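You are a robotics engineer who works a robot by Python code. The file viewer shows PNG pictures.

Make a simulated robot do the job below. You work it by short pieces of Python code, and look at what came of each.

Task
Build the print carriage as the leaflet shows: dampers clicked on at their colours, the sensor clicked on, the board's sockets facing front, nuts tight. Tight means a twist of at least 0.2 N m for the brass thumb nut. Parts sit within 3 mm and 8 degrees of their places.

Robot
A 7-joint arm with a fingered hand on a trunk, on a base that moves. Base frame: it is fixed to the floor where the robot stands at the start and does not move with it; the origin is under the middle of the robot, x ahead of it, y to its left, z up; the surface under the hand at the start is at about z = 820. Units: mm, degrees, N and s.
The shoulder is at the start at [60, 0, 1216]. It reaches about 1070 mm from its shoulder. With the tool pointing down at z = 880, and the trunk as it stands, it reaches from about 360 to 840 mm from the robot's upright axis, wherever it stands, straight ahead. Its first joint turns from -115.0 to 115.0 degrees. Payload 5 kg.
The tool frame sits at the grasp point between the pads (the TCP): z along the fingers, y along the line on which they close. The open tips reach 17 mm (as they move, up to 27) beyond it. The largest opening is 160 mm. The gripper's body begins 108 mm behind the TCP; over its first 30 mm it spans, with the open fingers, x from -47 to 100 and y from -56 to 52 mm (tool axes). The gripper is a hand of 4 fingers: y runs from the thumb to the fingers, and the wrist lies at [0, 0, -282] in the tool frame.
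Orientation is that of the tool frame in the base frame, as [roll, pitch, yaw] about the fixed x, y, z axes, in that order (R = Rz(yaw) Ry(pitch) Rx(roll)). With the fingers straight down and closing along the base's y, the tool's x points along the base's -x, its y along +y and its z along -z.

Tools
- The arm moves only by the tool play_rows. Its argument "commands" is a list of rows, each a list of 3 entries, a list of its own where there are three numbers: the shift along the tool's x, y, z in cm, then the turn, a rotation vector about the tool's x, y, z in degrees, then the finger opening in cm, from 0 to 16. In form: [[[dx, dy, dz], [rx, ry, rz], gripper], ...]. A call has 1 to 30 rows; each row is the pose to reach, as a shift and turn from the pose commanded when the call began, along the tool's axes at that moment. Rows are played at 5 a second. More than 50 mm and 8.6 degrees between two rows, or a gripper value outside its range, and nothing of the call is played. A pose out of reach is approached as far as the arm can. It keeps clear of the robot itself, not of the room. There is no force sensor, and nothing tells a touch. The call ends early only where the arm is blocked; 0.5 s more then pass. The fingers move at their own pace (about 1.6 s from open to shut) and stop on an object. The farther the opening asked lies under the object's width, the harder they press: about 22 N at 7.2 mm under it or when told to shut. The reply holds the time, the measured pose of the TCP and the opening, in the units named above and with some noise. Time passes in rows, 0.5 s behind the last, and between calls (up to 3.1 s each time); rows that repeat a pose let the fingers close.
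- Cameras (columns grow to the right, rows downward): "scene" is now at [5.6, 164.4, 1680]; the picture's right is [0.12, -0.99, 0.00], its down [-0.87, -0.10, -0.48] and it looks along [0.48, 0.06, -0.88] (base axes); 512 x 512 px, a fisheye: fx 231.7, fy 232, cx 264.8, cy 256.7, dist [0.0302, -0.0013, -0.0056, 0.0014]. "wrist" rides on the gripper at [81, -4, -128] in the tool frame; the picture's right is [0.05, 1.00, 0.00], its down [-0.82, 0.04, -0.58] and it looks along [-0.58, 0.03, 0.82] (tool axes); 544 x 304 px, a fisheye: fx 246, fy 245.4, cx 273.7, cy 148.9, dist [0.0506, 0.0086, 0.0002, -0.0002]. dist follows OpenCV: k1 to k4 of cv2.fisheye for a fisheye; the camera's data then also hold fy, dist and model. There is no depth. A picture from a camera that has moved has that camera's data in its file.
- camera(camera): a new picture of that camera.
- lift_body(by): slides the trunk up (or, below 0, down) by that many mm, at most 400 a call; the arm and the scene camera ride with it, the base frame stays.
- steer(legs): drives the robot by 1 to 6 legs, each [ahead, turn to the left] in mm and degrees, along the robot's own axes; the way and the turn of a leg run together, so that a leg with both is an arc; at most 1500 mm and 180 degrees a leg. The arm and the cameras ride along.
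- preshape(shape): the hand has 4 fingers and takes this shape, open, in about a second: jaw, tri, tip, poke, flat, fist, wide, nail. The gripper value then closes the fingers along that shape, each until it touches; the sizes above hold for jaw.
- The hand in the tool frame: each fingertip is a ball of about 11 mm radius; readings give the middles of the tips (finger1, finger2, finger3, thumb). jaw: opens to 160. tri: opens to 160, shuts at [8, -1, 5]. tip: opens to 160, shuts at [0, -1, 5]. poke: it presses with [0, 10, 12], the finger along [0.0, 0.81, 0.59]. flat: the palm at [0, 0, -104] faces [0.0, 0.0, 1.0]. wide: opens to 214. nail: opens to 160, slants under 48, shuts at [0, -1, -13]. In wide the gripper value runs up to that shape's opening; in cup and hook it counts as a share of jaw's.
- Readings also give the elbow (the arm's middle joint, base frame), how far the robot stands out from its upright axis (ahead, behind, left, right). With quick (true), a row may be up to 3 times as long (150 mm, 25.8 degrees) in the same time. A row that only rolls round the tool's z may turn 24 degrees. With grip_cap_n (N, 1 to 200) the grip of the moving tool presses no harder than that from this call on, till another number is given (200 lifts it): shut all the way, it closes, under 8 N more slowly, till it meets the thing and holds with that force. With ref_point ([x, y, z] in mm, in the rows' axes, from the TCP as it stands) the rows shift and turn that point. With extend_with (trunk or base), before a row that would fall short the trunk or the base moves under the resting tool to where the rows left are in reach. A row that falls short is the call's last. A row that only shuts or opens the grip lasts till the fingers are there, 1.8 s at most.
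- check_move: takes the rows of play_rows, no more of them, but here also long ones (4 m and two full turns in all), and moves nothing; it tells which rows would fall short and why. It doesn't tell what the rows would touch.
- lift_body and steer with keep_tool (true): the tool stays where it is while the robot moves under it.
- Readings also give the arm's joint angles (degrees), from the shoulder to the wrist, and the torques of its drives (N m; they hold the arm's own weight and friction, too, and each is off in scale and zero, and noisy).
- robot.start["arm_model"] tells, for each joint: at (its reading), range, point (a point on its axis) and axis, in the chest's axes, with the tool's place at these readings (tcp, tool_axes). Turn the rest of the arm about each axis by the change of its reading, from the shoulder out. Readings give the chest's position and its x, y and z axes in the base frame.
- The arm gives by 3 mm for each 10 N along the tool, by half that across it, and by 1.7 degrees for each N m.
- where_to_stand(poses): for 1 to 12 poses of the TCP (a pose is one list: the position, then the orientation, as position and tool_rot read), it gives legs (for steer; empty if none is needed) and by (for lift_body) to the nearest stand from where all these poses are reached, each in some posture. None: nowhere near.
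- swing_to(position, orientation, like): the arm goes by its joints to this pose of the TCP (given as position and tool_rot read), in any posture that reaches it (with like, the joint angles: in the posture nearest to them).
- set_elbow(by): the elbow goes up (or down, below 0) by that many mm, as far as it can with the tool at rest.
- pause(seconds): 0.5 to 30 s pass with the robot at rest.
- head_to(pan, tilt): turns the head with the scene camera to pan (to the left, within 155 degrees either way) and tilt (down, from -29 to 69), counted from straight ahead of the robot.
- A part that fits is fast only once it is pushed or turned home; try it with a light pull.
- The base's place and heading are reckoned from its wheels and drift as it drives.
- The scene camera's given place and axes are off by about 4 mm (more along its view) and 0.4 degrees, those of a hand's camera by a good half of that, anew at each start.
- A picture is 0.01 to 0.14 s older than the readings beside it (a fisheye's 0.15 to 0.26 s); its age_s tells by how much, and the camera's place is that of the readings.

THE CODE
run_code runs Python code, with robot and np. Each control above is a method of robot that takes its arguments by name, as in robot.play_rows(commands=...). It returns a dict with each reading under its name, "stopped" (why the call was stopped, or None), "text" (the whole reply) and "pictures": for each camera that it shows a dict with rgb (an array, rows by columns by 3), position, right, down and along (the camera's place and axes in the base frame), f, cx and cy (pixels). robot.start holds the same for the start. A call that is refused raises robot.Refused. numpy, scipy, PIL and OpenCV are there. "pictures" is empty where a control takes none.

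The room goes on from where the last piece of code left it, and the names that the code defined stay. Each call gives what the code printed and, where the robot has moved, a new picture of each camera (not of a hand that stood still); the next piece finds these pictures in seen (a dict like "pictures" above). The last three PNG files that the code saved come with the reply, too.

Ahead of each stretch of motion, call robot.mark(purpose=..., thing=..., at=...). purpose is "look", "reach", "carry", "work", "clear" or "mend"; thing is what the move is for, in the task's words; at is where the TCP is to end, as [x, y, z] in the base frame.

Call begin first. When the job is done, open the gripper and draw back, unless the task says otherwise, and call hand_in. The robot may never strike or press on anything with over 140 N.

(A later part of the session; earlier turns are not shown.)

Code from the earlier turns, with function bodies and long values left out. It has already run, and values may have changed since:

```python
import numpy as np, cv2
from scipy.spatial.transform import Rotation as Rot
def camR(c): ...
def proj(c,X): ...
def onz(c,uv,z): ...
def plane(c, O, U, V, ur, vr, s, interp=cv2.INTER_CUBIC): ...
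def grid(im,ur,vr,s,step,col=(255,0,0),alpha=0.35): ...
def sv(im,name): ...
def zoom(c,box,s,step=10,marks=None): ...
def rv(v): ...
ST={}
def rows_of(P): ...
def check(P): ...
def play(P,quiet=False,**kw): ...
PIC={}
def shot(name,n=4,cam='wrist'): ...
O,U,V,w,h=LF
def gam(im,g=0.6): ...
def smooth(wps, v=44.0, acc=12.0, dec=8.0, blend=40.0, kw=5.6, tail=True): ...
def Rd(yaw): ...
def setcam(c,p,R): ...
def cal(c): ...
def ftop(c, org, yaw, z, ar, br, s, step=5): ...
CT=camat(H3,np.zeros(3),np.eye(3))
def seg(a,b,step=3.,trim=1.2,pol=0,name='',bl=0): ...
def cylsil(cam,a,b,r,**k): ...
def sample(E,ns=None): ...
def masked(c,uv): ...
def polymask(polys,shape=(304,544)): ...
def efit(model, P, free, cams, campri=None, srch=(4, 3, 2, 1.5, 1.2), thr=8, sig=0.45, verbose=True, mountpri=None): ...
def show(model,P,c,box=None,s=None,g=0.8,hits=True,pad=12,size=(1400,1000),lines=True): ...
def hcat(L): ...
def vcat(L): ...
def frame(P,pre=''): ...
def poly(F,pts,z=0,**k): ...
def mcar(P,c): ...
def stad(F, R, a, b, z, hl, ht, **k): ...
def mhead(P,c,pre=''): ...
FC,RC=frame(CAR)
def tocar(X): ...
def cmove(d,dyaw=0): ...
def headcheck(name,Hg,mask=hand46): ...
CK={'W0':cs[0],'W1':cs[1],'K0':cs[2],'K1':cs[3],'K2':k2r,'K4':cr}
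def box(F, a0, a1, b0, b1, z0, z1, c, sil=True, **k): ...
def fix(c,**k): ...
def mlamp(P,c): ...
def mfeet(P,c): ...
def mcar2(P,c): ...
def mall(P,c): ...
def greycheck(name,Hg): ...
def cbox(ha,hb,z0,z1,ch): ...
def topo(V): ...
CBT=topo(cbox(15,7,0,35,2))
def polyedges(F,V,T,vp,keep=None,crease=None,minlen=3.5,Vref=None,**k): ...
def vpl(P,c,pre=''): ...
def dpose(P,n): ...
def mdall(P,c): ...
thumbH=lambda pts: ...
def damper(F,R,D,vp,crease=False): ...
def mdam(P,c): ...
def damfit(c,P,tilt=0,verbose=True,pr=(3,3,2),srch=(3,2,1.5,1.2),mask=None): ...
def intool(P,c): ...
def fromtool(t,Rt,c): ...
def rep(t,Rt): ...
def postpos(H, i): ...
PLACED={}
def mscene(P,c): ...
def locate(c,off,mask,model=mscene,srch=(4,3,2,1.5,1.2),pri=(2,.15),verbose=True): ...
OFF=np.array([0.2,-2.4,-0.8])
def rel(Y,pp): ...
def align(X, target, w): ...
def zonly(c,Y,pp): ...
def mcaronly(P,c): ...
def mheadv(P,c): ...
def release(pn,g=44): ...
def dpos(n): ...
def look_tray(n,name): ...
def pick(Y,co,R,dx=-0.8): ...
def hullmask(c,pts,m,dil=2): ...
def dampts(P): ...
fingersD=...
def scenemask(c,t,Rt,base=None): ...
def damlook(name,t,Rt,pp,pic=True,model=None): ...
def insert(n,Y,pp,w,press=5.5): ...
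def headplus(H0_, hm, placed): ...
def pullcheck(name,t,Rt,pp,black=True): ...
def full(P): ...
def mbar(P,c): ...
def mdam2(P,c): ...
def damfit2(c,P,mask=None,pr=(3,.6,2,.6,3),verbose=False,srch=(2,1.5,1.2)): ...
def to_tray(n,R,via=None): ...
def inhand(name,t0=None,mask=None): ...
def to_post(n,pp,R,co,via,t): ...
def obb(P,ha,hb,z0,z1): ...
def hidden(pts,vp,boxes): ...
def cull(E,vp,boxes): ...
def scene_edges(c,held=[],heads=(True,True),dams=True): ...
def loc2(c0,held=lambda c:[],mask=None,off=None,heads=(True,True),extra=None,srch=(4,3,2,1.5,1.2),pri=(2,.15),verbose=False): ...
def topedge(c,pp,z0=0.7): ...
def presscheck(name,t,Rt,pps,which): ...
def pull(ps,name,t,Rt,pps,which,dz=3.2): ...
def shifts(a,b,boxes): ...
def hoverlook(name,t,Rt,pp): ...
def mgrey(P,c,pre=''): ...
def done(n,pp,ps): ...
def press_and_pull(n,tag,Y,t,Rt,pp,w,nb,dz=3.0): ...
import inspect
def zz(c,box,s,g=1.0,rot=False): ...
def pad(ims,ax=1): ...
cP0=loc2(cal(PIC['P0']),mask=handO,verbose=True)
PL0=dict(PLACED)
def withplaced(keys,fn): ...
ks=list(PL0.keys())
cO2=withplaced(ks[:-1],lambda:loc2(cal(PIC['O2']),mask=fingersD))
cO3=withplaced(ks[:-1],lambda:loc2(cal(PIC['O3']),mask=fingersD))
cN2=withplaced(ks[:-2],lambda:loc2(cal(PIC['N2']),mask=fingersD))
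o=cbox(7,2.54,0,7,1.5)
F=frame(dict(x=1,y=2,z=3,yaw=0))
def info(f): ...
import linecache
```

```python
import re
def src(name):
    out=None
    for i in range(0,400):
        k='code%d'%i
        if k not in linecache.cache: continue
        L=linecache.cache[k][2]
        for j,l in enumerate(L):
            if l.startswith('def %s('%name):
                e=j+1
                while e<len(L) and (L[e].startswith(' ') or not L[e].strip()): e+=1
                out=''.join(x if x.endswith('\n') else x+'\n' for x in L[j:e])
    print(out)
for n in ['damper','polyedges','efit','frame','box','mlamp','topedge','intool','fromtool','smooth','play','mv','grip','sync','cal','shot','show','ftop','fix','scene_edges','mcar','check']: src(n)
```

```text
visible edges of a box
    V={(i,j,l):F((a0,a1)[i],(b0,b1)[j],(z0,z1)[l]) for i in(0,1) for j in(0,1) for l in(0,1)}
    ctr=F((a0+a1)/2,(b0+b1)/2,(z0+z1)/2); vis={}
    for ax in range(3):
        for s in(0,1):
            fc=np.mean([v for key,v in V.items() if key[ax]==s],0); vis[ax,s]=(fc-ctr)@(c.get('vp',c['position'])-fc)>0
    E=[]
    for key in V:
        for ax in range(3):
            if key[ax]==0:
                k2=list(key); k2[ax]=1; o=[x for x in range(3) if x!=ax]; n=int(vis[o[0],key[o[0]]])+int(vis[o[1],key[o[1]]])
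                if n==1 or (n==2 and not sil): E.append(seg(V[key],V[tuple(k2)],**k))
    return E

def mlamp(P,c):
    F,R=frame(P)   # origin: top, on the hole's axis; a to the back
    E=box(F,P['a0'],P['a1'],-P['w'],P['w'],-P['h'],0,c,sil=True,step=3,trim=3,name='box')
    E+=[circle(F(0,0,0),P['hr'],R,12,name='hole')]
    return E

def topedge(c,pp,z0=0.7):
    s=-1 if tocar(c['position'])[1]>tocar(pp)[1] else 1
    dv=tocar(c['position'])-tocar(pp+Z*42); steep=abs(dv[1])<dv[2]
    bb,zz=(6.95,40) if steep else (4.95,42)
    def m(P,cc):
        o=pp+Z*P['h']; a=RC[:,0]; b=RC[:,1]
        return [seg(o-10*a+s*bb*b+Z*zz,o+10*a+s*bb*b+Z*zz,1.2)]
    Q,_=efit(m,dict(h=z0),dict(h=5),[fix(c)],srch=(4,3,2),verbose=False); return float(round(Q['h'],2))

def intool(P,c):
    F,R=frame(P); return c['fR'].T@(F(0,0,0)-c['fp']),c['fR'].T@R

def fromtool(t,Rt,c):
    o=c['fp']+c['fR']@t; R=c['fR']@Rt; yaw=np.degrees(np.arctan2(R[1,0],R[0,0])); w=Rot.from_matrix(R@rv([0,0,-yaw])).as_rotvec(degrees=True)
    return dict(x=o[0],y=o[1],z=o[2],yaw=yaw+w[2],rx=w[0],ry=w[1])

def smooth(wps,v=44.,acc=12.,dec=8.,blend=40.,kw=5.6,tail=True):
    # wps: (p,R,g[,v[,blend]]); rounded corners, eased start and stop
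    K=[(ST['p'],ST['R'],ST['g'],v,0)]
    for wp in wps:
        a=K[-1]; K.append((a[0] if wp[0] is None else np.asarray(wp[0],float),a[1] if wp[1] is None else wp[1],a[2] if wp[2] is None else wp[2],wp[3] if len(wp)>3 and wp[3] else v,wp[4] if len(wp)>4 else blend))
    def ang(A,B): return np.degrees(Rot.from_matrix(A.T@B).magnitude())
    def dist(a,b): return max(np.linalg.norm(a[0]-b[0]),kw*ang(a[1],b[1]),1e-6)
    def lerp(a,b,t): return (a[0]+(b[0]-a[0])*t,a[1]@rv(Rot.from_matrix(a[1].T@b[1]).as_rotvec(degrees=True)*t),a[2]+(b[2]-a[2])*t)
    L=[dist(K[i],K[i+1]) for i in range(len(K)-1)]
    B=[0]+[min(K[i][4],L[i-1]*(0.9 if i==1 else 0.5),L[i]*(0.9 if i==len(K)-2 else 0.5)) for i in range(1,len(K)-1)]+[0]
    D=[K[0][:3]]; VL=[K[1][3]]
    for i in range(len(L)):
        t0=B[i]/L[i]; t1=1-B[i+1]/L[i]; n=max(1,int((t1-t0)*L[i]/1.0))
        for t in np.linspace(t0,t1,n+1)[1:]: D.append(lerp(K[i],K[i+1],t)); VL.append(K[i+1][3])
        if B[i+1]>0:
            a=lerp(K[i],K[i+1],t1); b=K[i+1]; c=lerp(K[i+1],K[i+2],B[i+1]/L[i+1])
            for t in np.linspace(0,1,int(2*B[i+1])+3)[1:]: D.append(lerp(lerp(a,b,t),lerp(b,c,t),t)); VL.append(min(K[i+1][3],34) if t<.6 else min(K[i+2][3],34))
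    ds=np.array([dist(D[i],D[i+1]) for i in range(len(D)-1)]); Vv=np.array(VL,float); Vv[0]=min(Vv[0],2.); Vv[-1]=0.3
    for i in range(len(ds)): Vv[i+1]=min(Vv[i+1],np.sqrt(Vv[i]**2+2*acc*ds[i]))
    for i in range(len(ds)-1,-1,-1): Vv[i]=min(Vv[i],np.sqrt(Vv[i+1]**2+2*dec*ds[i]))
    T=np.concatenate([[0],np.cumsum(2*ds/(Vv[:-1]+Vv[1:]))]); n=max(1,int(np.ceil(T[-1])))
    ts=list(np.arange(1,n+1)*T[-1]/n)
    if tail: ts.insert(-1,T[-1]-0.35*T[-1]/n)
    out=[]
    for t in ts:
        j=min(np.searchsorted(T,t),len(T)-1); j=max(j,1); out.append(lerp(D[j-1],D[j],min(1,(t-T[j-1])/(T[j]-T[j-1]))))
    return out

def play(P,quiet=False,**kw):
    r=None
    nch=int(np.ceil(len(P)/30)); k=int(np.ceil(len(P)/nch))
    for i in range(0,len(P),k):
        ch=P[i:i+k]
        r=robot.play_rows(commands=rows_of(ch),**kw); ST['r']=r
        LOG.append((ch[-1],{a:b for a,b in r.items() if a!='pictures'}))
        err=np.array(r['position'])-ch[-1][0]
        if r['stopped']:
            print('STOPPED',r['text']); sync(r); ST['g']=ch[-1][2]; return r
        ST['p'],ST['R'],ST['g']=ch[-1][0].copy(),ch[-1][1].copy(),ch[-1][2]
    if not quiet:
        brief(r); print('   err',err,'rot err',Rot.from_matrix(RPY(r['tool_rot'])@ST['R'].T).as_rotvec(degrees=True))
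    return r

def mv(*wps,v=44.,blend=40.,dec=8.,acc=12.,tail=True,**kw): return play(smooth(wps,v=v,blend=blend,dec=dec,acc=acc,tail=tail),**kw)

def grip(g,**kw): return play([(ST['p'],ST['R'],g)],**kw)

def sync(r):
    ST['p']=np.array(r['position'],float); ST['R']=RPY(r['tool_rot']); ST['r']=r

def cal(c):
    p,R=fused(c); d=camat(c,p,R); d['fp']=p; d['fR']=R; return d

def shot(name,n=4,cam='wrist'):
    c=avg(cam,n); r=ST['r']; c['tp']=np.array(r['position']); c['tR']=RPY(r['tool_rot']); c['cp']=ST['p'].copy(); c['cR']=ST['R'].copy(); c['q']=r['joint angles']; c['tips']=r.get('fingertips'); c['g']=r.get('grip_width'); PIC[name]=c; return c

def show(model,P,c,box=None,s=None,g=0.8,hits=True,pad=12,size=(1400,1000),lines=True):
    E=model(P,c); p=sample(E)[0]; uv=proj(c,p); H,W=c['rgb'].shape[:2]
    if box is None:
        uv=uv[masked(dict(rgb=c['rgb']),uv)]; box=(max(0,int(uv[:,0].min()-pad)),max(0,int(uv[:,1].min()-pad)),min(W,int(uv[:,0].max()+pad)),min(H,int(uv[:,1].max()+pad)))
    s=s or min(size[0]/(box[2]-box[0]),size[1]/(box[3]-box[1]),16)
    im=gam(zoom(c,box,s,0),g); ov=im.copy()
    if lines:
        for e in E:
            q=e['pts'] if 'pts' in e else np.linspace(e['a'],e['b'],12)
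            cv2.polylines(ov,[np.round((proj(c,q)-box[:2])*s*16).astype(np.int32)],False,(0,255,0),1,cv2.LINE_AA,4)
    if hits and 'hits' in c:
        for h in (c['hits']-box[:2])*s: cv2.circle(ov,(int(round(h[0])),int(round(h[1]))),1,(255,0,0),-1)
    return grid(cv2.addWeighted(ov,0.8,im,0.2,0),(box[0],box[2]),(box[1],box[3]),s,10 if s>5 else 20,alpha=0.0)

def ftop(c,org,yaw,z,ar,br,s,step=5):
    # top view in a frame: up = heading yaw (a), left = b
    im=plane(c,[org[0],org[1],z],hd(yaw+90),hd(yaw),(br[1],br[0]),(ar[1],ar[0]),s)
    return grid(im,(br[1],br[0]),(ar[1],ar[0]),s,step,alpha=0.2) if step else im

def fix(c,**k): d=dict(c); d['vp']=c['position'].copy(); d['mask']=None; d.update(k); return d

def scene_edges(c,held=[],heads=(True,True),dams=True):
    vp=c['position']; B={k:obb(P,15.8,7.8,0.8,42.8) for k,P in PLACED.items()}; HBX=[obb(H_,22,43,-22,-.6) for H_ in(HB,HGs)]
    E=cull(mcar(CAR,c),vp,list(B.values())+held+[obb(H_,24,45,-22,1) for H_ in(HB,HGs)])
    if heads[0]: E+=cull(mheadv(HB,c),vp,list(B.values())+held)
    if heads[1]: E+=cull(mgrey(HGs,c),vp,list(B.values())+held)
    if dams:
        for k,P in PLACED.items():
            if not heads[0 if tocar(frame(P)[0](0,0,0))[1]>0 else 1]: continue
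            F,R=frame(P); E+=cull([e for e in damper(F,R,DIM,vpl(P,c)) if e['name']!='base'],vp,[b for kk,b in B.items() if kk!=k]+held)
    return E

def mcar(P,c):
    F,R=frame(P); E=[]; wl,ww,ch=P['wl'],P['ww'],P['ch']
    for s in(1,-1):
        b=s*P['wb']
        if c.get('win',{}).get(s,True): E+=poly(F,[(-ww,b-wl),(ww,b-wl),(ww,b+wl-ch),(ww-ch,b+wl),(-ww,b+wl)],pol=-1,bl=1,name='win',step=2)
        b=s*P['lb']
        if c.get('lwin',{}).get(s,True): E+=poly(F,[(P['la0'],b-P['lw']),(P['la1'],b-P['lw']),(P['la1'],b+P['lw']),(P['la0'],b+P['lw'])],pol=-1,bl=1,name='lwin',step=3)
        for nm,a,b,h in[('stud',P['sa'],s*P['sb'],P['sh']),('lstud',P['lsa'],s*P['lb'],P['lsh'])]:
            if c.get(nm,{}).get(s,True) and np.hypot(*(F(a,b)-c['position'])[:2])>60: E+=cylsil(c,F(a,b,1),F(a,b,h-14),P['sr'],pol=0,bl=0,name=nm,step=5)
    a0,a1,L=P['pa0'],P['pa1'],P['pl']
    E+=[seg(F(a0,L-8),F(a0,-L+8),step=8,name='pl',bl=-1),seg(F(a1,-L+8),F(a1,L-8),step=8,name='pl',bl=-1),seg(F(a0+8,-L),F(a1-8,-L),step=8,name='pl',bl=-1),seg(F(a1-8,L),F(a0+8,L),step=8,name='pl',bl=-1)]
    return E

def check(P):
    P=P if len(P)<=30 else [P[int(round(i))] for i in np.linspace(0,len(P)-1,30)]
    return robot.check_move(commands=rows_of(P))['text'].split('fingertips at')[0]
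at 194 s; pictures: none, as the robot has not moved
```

```python
for n in ['damper','polyedges','efit','frame','vpl','circle','fused']: src(n)
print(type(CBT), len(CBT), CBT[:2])
```

```text
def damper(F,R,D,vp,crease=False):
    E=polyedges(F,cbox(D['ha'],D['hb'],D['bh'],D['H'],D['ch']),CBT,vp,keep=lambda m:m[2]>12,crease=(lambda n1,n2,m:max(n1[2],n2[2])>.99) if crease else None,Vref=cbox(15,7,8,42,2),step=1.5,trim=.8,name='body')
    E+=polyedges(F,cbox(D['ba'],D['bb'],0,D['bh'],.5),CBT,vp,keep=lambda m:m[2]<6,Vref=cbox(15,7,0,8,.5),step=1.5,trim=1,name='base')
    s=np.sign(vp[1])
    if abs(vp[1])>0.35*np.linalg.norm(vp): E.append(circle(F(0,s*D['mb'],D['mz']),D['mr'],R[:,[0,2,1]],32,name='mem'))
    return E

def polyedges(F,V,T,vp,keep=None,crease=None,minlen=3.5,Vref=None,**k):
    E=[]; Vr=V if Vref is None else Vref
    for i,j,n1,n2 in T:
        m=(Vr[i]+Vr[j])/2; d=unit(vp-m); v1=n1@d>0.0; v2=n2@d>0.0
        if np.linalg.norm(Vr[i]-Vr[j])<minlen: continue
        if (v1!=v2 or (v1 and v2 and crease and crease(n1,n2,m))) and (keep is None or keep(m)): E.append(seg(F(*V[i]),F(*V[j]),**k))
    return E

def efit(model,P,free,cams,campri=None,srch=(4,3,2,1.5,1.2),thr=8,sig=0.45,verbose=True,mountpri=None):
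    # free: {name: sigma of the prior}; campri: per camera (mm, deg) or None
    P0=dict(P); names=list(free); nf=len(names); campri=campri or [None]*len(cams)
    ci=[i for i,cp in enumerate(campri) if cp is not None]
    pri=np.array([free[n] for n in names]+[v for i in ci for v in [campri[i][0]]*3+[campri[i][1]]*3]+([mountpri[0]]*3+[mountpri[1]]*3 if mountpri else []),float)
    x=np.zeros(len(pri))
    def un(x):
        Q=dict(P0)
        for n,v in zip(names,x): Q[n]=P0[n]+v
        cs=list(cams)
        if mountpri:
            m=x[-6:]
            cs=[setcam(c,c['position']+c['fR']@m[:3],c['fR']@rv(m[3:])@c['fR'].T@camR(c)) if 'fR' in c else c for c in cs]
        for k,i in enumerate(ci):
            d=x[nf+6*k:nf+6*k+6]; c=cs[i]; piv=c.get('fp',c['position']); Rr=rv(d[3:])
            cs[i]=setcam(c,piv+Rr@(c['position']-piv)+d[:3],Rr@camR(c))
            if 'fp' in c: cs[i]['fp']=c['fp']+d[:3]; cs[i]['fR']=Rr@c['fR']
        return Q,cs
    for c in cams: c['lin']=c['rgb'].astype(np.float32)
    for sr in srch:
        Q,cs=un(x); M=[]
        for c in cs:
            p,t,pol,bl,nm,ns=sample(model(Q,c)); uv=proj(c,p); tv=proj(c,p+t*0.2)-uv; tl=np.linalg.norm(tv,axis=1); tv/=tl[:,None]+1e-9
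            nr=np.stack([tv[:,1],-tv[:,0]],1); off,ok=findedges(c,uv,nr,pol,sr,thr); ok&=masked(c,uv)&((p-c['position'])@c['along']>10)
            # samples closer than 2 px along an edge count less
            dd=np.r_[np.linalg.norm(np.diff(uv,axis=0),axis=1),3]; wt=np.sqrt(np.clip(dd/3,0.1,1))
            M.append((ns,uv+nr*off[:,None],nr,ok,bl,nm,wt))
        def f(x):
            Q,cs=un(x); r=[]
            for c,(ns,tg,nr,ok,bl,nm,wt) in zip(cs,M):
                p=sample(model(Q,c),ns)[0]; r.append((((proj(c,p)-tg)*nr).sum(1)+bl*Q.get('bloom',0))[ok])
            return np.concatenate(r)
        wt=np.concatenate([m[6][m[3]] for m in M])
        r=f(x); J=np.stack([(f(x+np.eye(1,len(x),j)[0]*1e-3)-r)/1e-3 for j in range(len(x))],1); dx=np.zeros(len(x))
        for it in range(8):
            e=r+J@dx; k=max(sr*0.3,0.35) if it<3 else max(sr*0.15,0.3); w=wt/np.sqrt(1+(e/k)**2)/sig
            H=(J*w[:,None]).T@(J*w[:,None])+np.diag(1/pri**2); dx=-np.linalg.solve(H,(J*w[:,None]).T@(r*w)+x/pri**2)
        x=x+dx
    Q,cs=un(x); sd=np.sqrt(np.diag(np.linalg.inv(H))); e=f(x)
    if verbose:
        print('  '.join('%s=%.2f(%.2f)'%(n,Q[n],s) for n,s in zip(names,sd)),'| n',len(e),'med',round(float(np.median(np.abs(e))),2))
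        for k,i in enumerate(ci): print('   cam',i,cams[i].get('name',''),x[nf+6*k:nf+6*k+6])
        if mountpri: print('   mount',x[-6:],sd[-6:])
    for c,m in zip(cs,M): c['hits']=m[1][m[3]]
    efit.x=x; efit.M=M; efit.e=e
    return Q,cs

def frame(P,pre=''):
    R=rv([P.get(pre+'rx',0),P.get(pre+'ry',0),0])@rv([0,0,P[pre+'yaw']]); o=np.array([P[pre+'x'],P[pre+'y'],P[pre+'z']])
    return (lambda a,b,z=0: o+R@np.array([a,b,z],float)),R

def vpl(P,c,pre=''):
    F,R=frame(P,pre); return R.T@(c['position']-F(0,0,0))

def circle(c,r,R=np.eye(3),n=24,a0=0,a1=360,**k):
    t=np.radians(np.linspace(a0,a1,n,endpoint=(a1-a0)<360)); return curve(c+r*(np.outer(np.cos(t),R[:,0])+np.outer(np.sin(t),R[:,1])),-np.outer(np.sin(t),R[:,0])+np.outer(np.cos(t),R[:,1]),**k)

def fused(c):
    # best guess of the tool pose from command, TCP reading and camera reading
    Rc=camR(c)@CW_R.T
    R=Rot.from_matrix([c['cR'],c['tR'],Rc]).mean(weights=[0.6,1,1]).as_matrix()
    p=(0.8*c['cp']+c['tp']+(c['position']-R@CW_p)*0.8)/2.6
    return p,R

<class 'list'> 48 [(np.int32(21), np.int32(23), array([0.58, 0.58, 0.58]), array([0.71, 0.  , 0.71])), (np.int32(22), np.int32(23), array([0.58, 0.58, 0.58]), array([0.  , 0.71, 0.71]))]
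at 194 s; pictures: none, as the robot has not moved
```

```python
def mpost(P,c):
    F=lambda a,b,z=0: FC(P['a']+a,P['b']+b,z); v=tocar(c['position'])-[P['a'],P['b'],0]
    l,t,h,ch=P['l'],P['t'],P['h'],1.5
    E=[]; s=np.sign(v[1])
    # near long face: foot and top edge; far top edge
    E+=[seg(F(-l+ch+.5,s*t,0),F(l-ch-.5,s*t,0),1,0,name='foot'),seg(F(-l+ch+.5,s*t,h),F(l-ch-.5,s*t,h),1,0,name='top')]
    if v[1]<0: E+=[seg(F(-l+ch+.5,-s*t,h),F(l-ch-.5,-s*t,h),1,0,name='far'),seg(F(l,-1,h),F(l,1,h),.7,0,name='end'),seg(F(-l,-1,0),F(-l,1,0),.7,0,name='end2')]
    else: E+=[seg(F(-l,1,1.5),F(-l,1,h-1.5),1,0,name='vert')]
    return E
print(tocar(onz(cO3,(169,55.5),858.36+7)),tocar(onz(cP0,(194,37.3),858.36+7)))
SP=dict(a=76,b=-120,l=7,t=2.54,h=7.08)
cs=[fix(c) for c in [cP0,cO2,cO3,cN2,CK['K1'],CK['K2'],CK['K4']]]
def zshow(model,P,c,ctr,w=16,h=13,s=12):
    u=proj(c,ctr).astype(int); return show(model,P,c,box=(max(0,u[0]-w),max(0,u[1]-h),min(544,u[0]+w),min(304,u[1]+h)),s=s)
ims=[zshow(mpost,SP,c,FC(76,-120,3)) for c in cs]
sv(pad([pad(ims[i:i+4]) for i in range(0,len(ims),4)],0),'a.png')
```

```text
[  72.98 -122.27    7.  ] [  75.79 -121.73    7.  ]
at 194 s; pictures: a.png
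```

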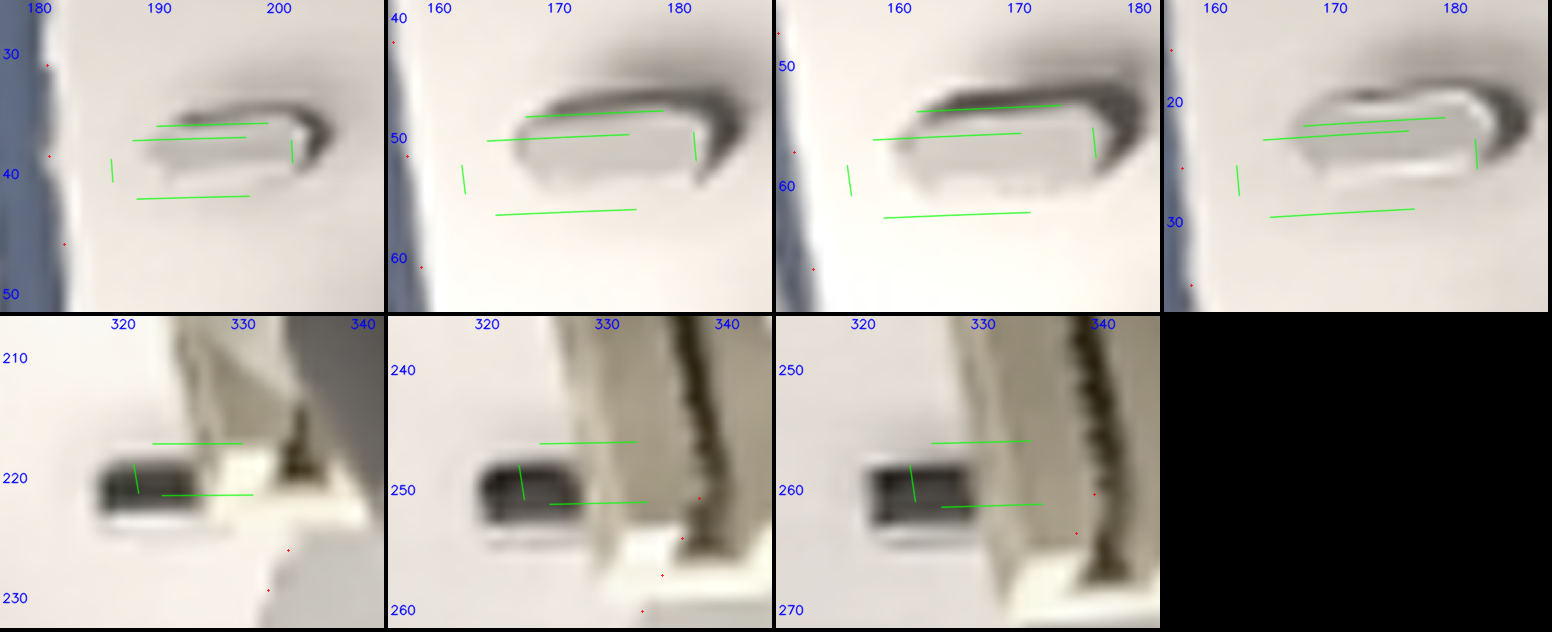

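```python
SP=dict(a=73,b=-122,l=7,t=2.54,h=7.08)
SP1,cs2=efit(mpost,SP,dict(a=3,b=3,h=1,l=.7,t=.3),cs[:4],srch=(2,1.5,1.2),thr=4)
SP2,cs2=efit(mpost,SP,dict(a=3,b=3,h=1,l=.7,t=.3),cs,srch=(2,1.5,1.2),thr=4)
ims=[zshow(mpost,SP2,c,FC(76,-120,3)) for c in cs2]
sv(pad([pad(ims[i:i+4]) for i in range(0,len(ims),4)],0),'a.png')
# sensor in W1, G3, G1
ims=[]
for n in ['W1','G3','G1','G0']:
    c=CK[n] if n in CK else cal(PIC[n]); ims.append(gam(ftop(c,(817,-200),24.17,833+9,(-40,40),(-40,40),5,10),.7)); print(n,c['position'])
sv(pad(ims),'b.png')
```

```text
a=72.40(0.18)  b=-121.81(0.11)  h=6.81(0.59)  l=6.91(0.17)  t=2.19(0.08) | n 140 med 0.25
a=72.21(0.13)  b=-121.96(0.07)  h=7.47(0.21)  l=6.84(0.13)  t=2.09(0.07) | n 214 med 0.22
W1 [ 547.24   97.41 1315.2 ]
G3 [ 658.4    15.29 1118.85]
G1 [1005.98   31.52 1032.08]
G0 [ 727.32   24.92 1122.73]
at 194 s; pictures: a.png, b.png
```

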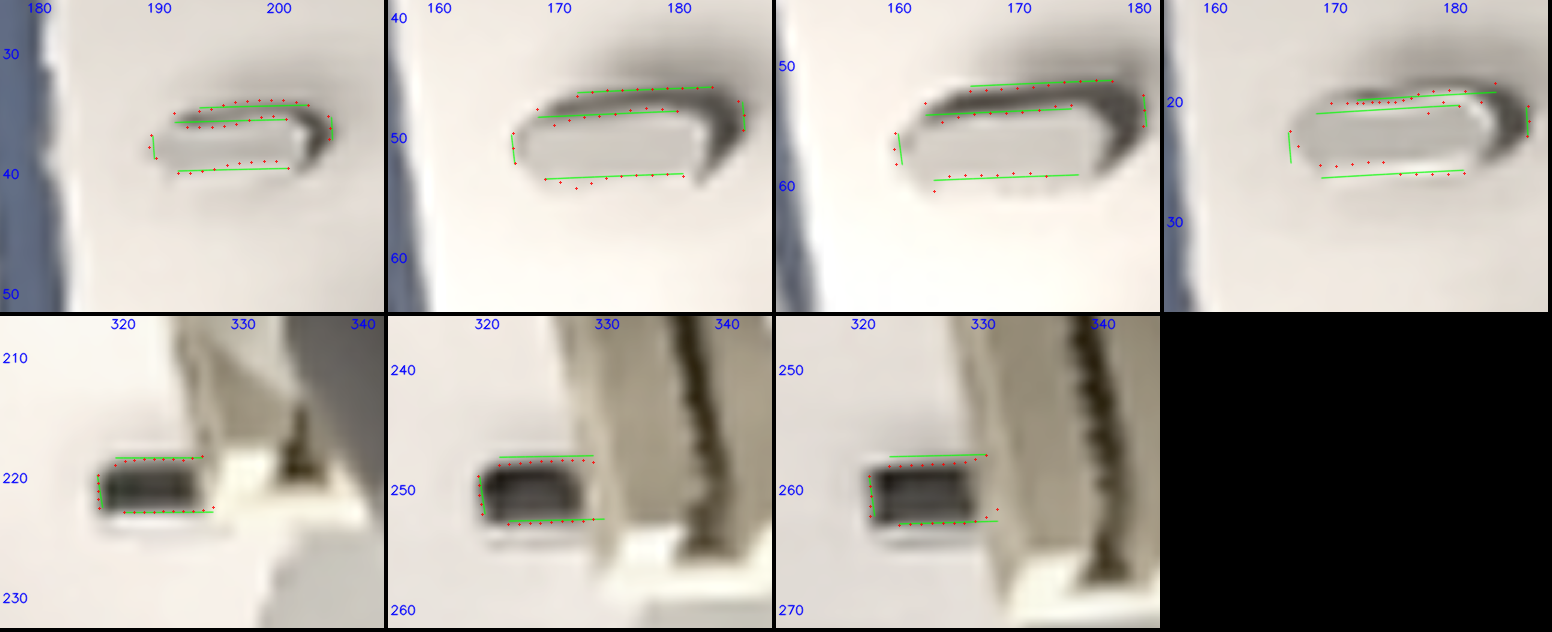

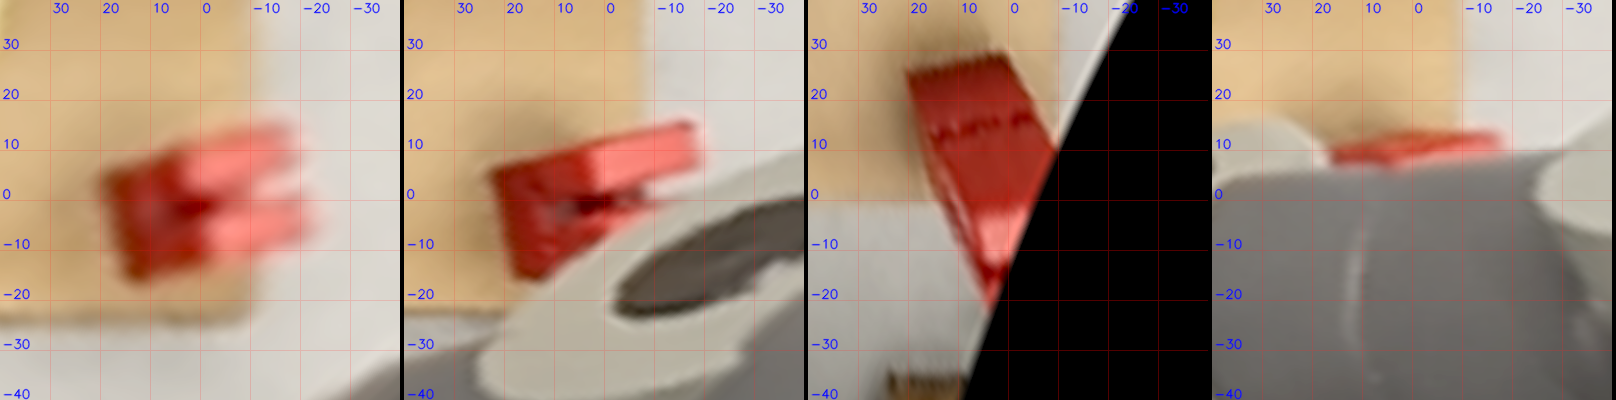

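```python
src('onx')
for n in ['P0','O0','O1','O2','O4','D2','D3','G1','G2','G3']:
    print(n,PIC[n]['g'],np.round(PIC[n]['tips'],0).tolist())
def side(n,x=12,s=4):
    c=dict(CT); c['rgb']=PIC[n]['rgb']
    im=plane(c,[x,0,0],np.array([0,1.,0]),np.array([0,0,-1.]),(-110,140),(30,-100),s)
    return im
src('plane'); src('grid')
```

```text
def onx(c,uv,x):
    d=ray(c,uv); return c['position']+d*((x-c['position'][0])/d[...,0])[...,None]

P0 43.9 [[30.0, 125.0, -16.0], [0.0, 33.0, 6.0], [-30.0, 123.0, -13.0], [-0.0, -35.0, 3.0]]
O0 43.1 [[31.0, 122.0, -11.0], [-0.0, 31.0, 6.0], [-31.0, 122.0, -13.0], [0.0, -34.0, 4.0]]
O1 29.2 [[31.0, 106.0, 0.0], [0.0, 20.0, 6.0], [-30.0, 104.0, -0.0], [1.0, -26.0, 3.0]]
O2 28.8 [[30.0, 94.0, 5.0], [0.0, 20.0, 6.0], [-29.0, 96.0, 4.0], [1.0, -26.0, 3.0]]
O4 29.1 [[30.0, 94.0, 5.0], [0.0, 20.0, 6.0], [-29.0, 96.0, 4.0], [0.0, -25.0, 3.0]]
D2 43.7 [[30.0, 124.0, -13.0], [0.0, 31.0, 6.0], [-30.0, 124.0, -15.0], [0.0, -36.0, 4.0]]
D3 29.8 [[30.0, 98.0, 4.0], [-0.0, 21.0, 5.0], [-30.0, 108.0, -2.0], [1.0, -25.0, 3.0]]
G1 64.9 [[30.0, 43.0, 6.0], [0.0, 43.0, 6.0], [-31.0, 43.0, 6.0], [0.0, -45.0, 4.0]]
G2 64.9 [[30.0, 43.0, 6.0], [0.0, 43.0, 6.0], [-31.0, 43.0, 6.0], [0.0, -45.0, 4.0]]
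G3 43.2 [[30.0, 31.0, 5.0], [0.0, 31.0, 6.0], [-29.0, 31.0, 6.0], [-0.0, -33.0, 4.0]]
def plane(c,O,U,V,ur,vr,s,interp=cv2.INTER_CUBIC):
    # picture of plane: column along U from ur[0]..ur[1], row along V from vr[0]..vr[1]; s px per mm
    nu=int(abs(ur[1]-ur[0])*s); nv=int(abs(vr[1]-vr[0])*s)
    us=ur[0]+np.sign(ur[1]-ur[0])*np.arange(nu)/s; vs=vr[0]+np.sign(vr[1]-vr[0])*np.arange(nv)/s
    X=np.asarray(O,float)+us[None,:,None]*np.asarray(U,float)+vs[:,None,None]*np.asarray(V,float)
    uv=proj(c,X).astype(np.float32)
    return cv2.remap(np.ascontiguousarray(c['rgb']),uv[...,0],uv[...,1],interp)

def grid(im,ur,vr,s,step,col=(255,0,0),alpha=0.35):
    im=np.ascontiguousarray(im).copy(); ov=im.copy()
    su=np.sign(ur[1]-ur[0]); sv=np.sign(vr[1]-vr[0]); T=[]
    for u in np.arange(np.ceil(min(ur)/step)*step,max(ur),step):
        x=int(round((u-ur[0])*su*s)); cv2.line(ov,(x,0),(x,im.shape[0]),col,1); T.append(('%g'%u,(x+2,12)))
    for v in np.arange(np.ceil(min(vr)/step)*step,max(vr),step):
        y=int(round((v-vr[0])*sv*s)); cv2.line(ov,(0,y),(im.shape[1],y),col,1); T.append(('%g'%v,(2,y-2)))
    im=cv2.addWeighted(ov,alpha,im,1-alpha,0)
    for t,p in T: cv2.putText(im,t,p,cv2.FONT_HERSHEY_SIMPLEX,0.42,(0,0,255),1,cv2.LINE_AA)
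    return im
at 194 s; pictures: none, as the robot has not moved
```

```python
def side(n,x=10,s=5):
    c=dict(CT); c['rgb']=PIC[n]['rgb']
    im=plane(c,[x,0,0],np.array([0,1.,0]),np.array([0,0,1.]),(-110,150),(-110,30),s)
    return grid(gam(im,.7),(-110,150),(-110,30),s,10,alpha=.25)
sv(pad([side('P0'),side('O2')],0),'a.png')
```

```text
at 194 s; pictures: a.png
```

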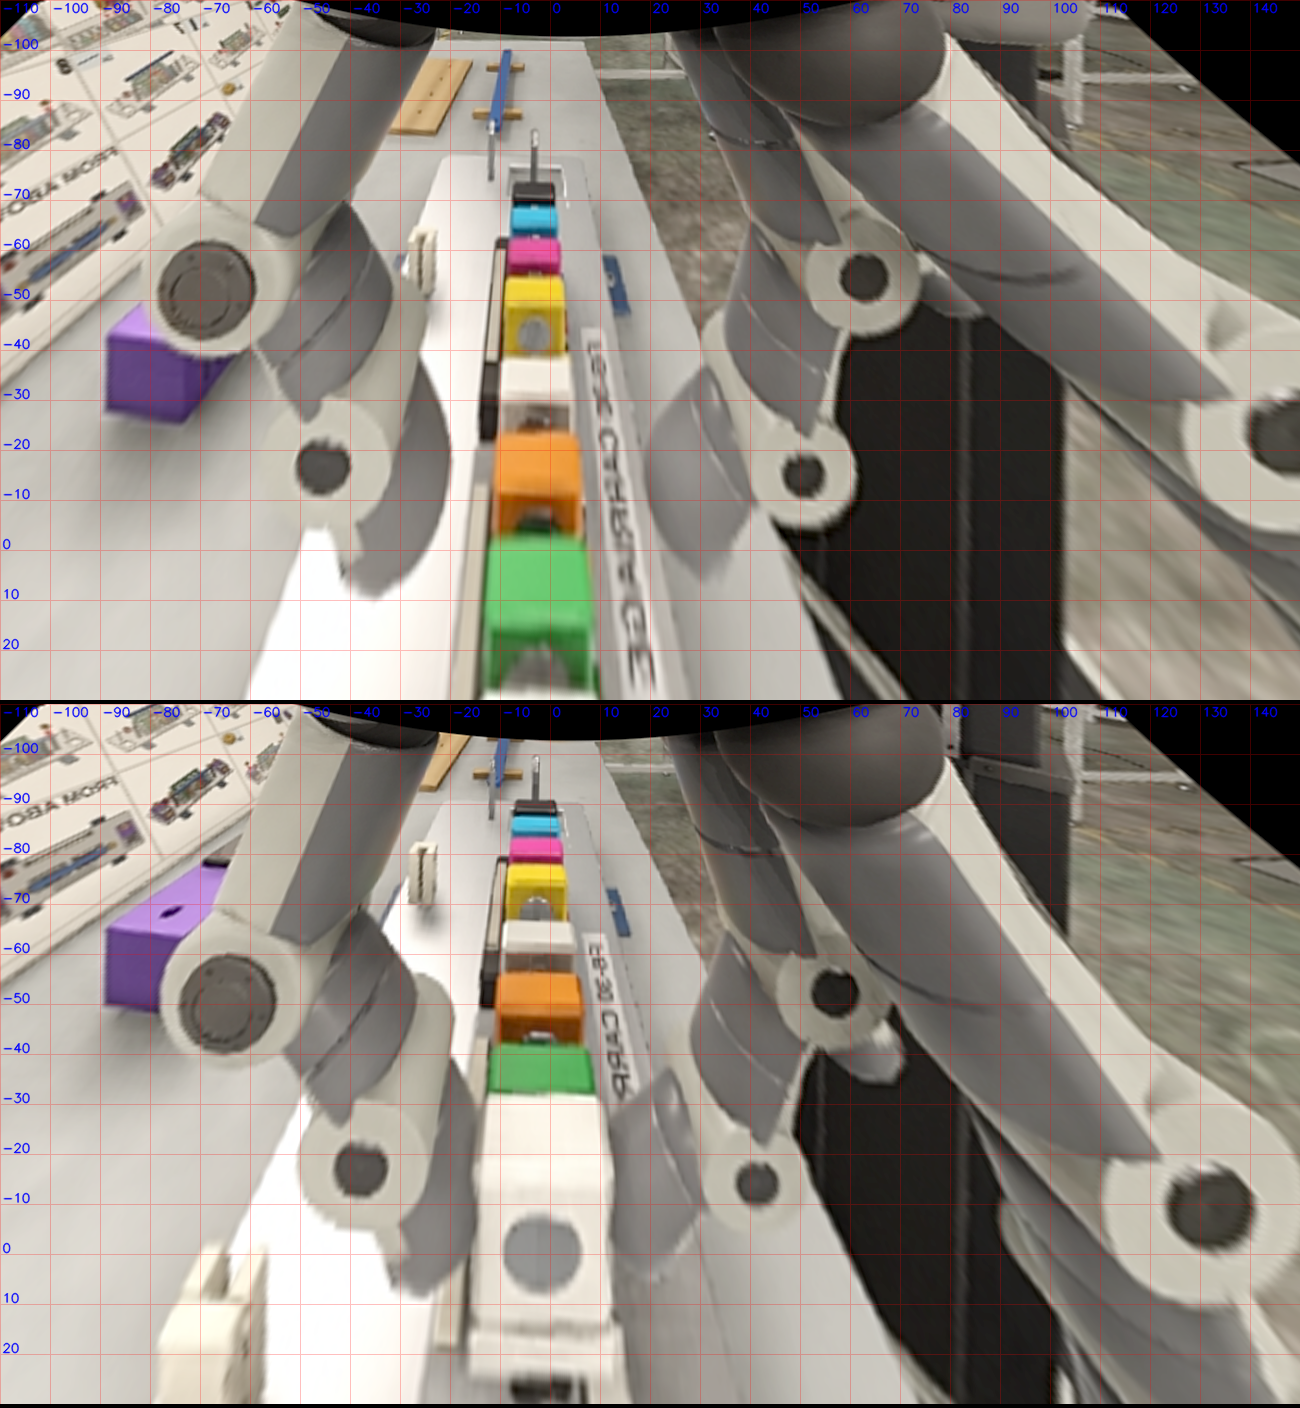

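```python
TH=13.
def Rt(yaw,th=TH): return Rd(yaw)@rv([0,th,0])
pS=np.array([813.,-196.,925.])
robot.mark(purpose='reach',thing='sensor',at=[813,-196,850])
p0=ST['p'].copy()
wps=[(p0+(pS-p0)*np.array([.33,.33,0]),Rt(-245.8+64,3),44),(p0+(pS-p0)*np.array([.7,.7,.1]),Rt(-245.8+128,8),42),(pS,Rt(-54),40)]
P=smooth(wps,v=46,kw=5.5)
print(len(P)); print(check(P))
```

```text
31
would fall short: row 25, 26, 27, 28, 29, 30 (row 25: joint 6, 7 at its end (1 is at the shoulder); short by 3.0 mm and 58.0 degrees; another posture of the arm reaches the last pose; with extend_with the robot looks for a place from which the rows are in reach)
at 194 s; pictures: scene, wrist
```

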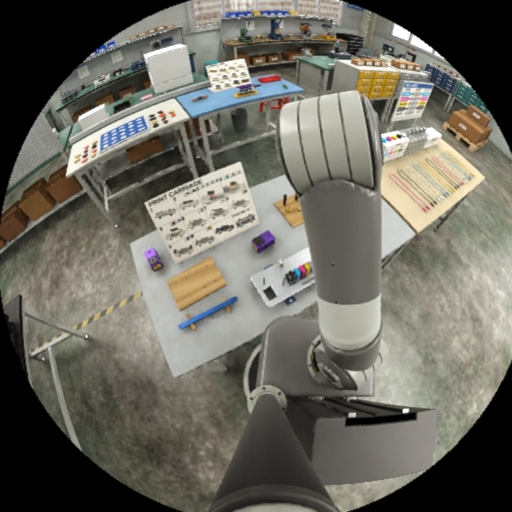

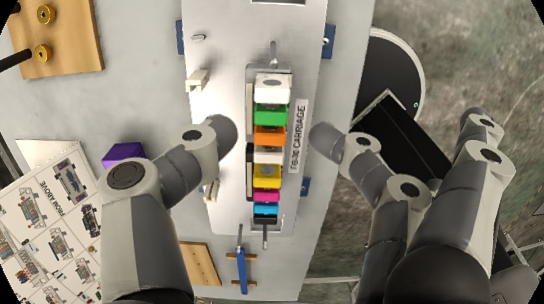

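```python
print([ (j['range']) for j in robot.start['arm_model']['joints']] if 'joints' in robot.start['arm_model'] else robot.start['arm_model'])
for n in ['fk','jac','rows_of']: src(n)
print(np.round(np.array([r[1] for r in rows_of(P[20:])]),0))
print(check(P[:23]))
```

```text
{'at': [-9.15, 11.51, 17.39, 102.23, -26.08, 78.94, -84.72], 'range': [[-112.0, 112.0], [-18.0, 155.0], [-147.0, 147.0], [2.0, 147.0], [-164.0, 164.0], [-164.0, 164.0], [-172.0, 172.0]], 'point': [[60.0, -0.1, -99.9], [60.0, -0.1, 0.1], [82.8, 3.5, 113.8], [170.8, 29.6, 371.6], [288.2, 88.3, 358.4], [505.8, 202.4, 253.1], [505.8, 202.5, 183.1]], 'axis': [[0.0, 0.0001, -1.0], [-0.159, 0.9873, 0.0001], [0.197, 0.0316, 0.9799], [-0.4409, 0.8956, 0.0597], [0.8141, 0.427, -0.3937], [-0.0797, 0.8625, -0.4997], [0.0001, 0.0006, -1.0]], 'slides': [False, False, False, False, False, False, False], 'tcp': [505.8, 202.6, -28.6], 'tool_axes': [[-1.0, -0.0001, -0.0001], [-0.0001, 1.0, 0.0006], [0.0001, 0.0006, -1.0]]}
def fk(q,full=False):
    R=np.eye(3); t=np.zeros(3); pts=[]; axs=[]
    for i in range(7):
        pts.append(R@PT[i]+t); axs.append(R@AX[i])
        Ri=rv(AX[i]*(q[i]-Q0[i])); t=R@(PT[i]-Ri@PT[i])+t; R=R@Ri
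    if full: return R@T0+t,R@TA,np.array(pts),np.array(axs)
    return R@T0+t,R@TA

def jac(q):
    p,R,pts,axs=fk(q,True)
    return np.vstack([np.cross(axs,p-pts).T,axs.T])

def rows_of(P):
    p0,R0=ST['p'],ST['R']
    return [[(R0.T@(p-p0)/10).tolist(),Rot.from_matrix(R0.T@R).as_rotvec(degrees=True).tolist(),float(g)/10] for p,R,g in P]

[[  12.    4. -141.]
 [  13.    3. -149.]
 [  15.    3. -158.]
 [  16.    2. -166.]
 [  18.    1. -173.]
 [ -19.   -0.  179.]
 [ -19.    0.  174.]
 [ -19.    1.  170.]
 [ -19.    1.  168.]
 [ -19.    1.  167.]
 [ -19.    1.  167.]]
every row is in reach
at 194 s; pictures: scene, wrist
```

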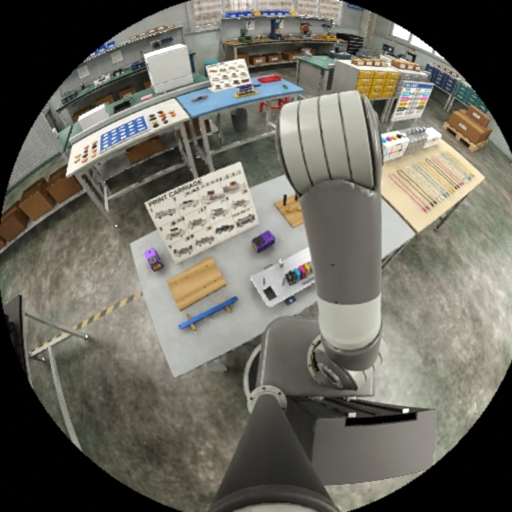

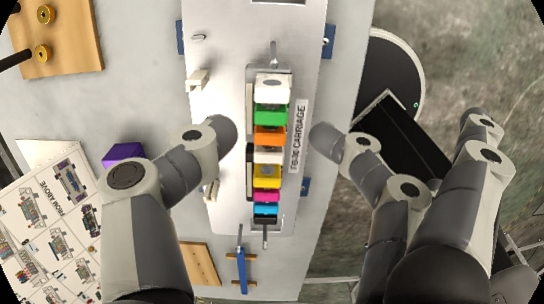

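```python
def rows_of(P):
    p0,R0=ST['p'],ST['R']; out=[]; prev=np.zeros(3)
    for p,R,g in P:
        w=Rot.from_matrix(R0.T@R).as_rotvec(degrees=True); n=np.linalg.norm(w)
        if n>1e-6:
            cand=[w*(1+360*k/n) for k in(-2,-1,0,1)]; w=min(cand,key=lambda x:np.linalg.norm(x-prev))
        prev=w; out.append([(R0.T@(p-p0)/10).tolist(),w.tolist(),float(g)/10])
    return out
P=smooth(wps,v=46,kw=5.5,acc=14,dec=9)
W=np.array([r[1] for r in rows_of(P)]); print(len(P),np.linalg.norm(np.diff(W,axis=0),axis=1).max())
t=check(P); print(t)
if t.startswith('every row') and len(P)<=30 and np.linalg.norm(np.diff(W,axis=0),axis=1).max()<8.6:
    r=play(P); c=shot('Q0'); s=shot('S6',cam='scene'); sv(zoom(c,(0,0,544,304),2.7,step=20),'a.png')
```

```text
30 8.346506810951945
every row is in reach

t 200.2 pos [814.2, -197.2, 925.5] rot [-179.9, -12.6, 126.1] grip 41.3 stopped None
   q [5.8, 73.1, 0.8, 36.0, -22.9, 97.6, -84.9] tau [-0.91, -35.69, 0.13, -11.28, 0.43, 0.06, 0.06] trunk [-825.0, 165.0]
   err [ 1.2 -1.2  0.5] rot err [-0.38 -0.16  0.12]
at 200 s; pictures: scene, wrist, a.png
```

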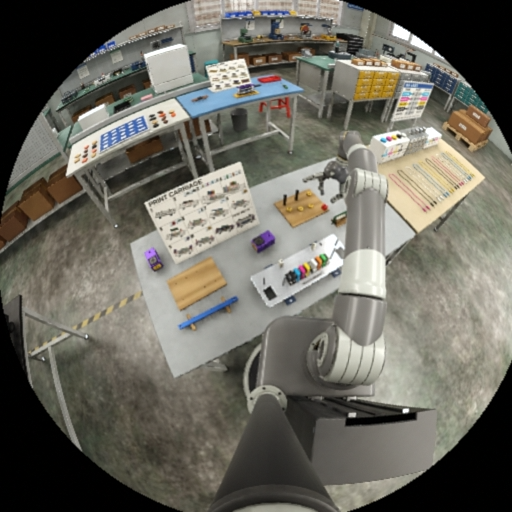

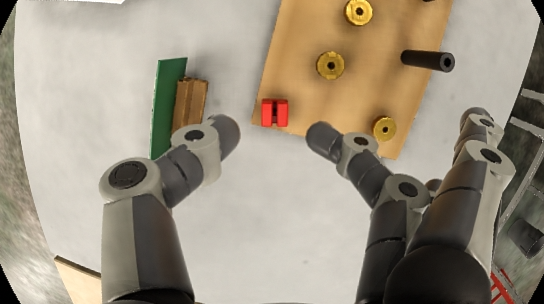

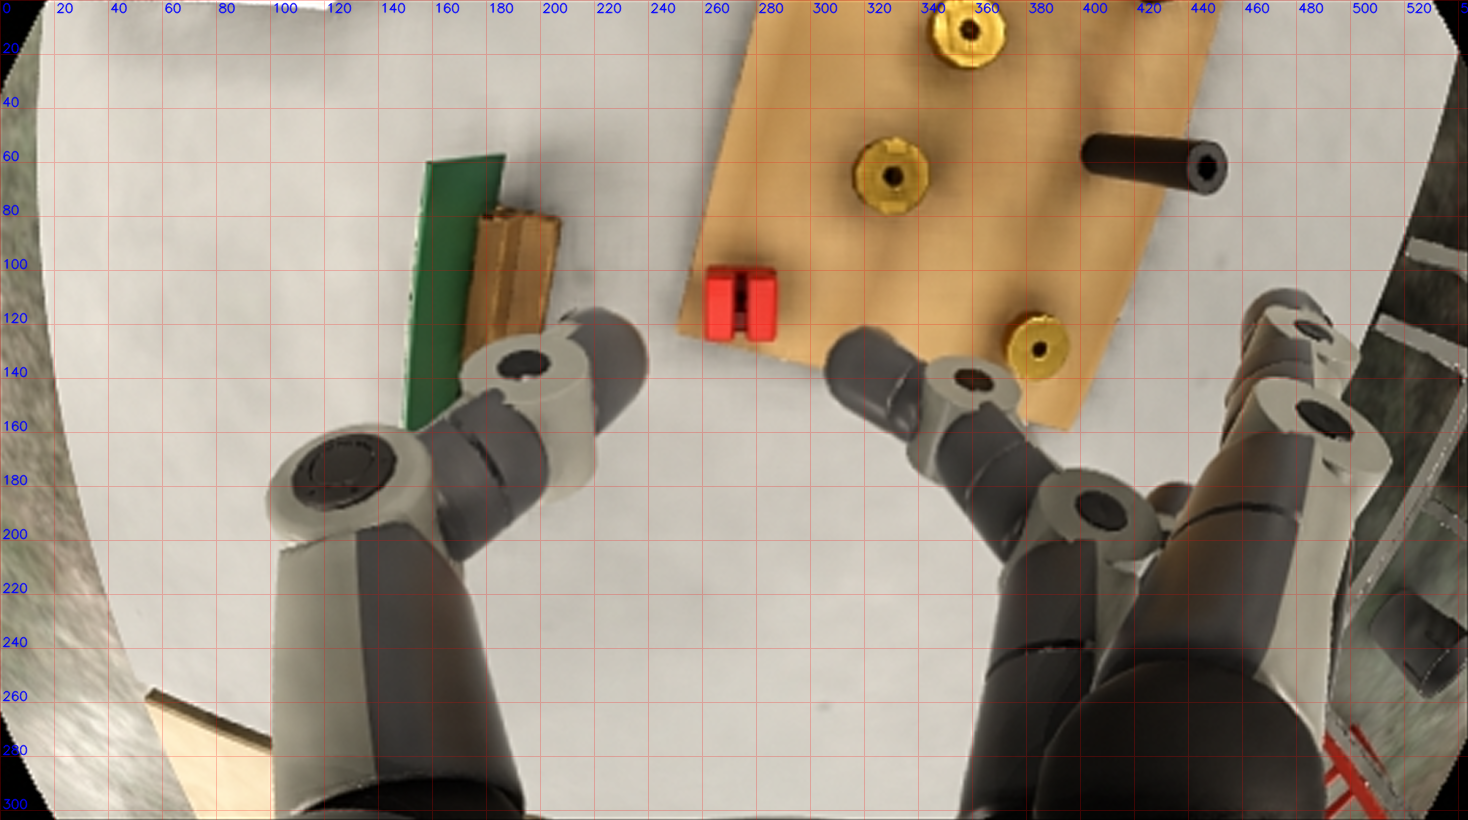

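```python
def calo(c0,off=None):
    off=OFF if off is None else off
    c=cal(c0); d=setcam(c,c['position']+off,camR(c)); d['fp']=c['fp']+off; d['vp']=d['position'].copy(); d['mask']=None; return d
cQ0=calo(PIC['Q0'])
sv(pad([gam(zoom(cQ0,(252,90,296,134),14,5),.7),gam(zoom(cQ0,(305,42,352,88),14,5),.9)]),'a.png')
sv(pad([gam(zoom(CK['W1'],(150,100,310,200),9,10),.9)]),'b.png')
```

```text
at 200 s; pictures: a.png, b.png
```

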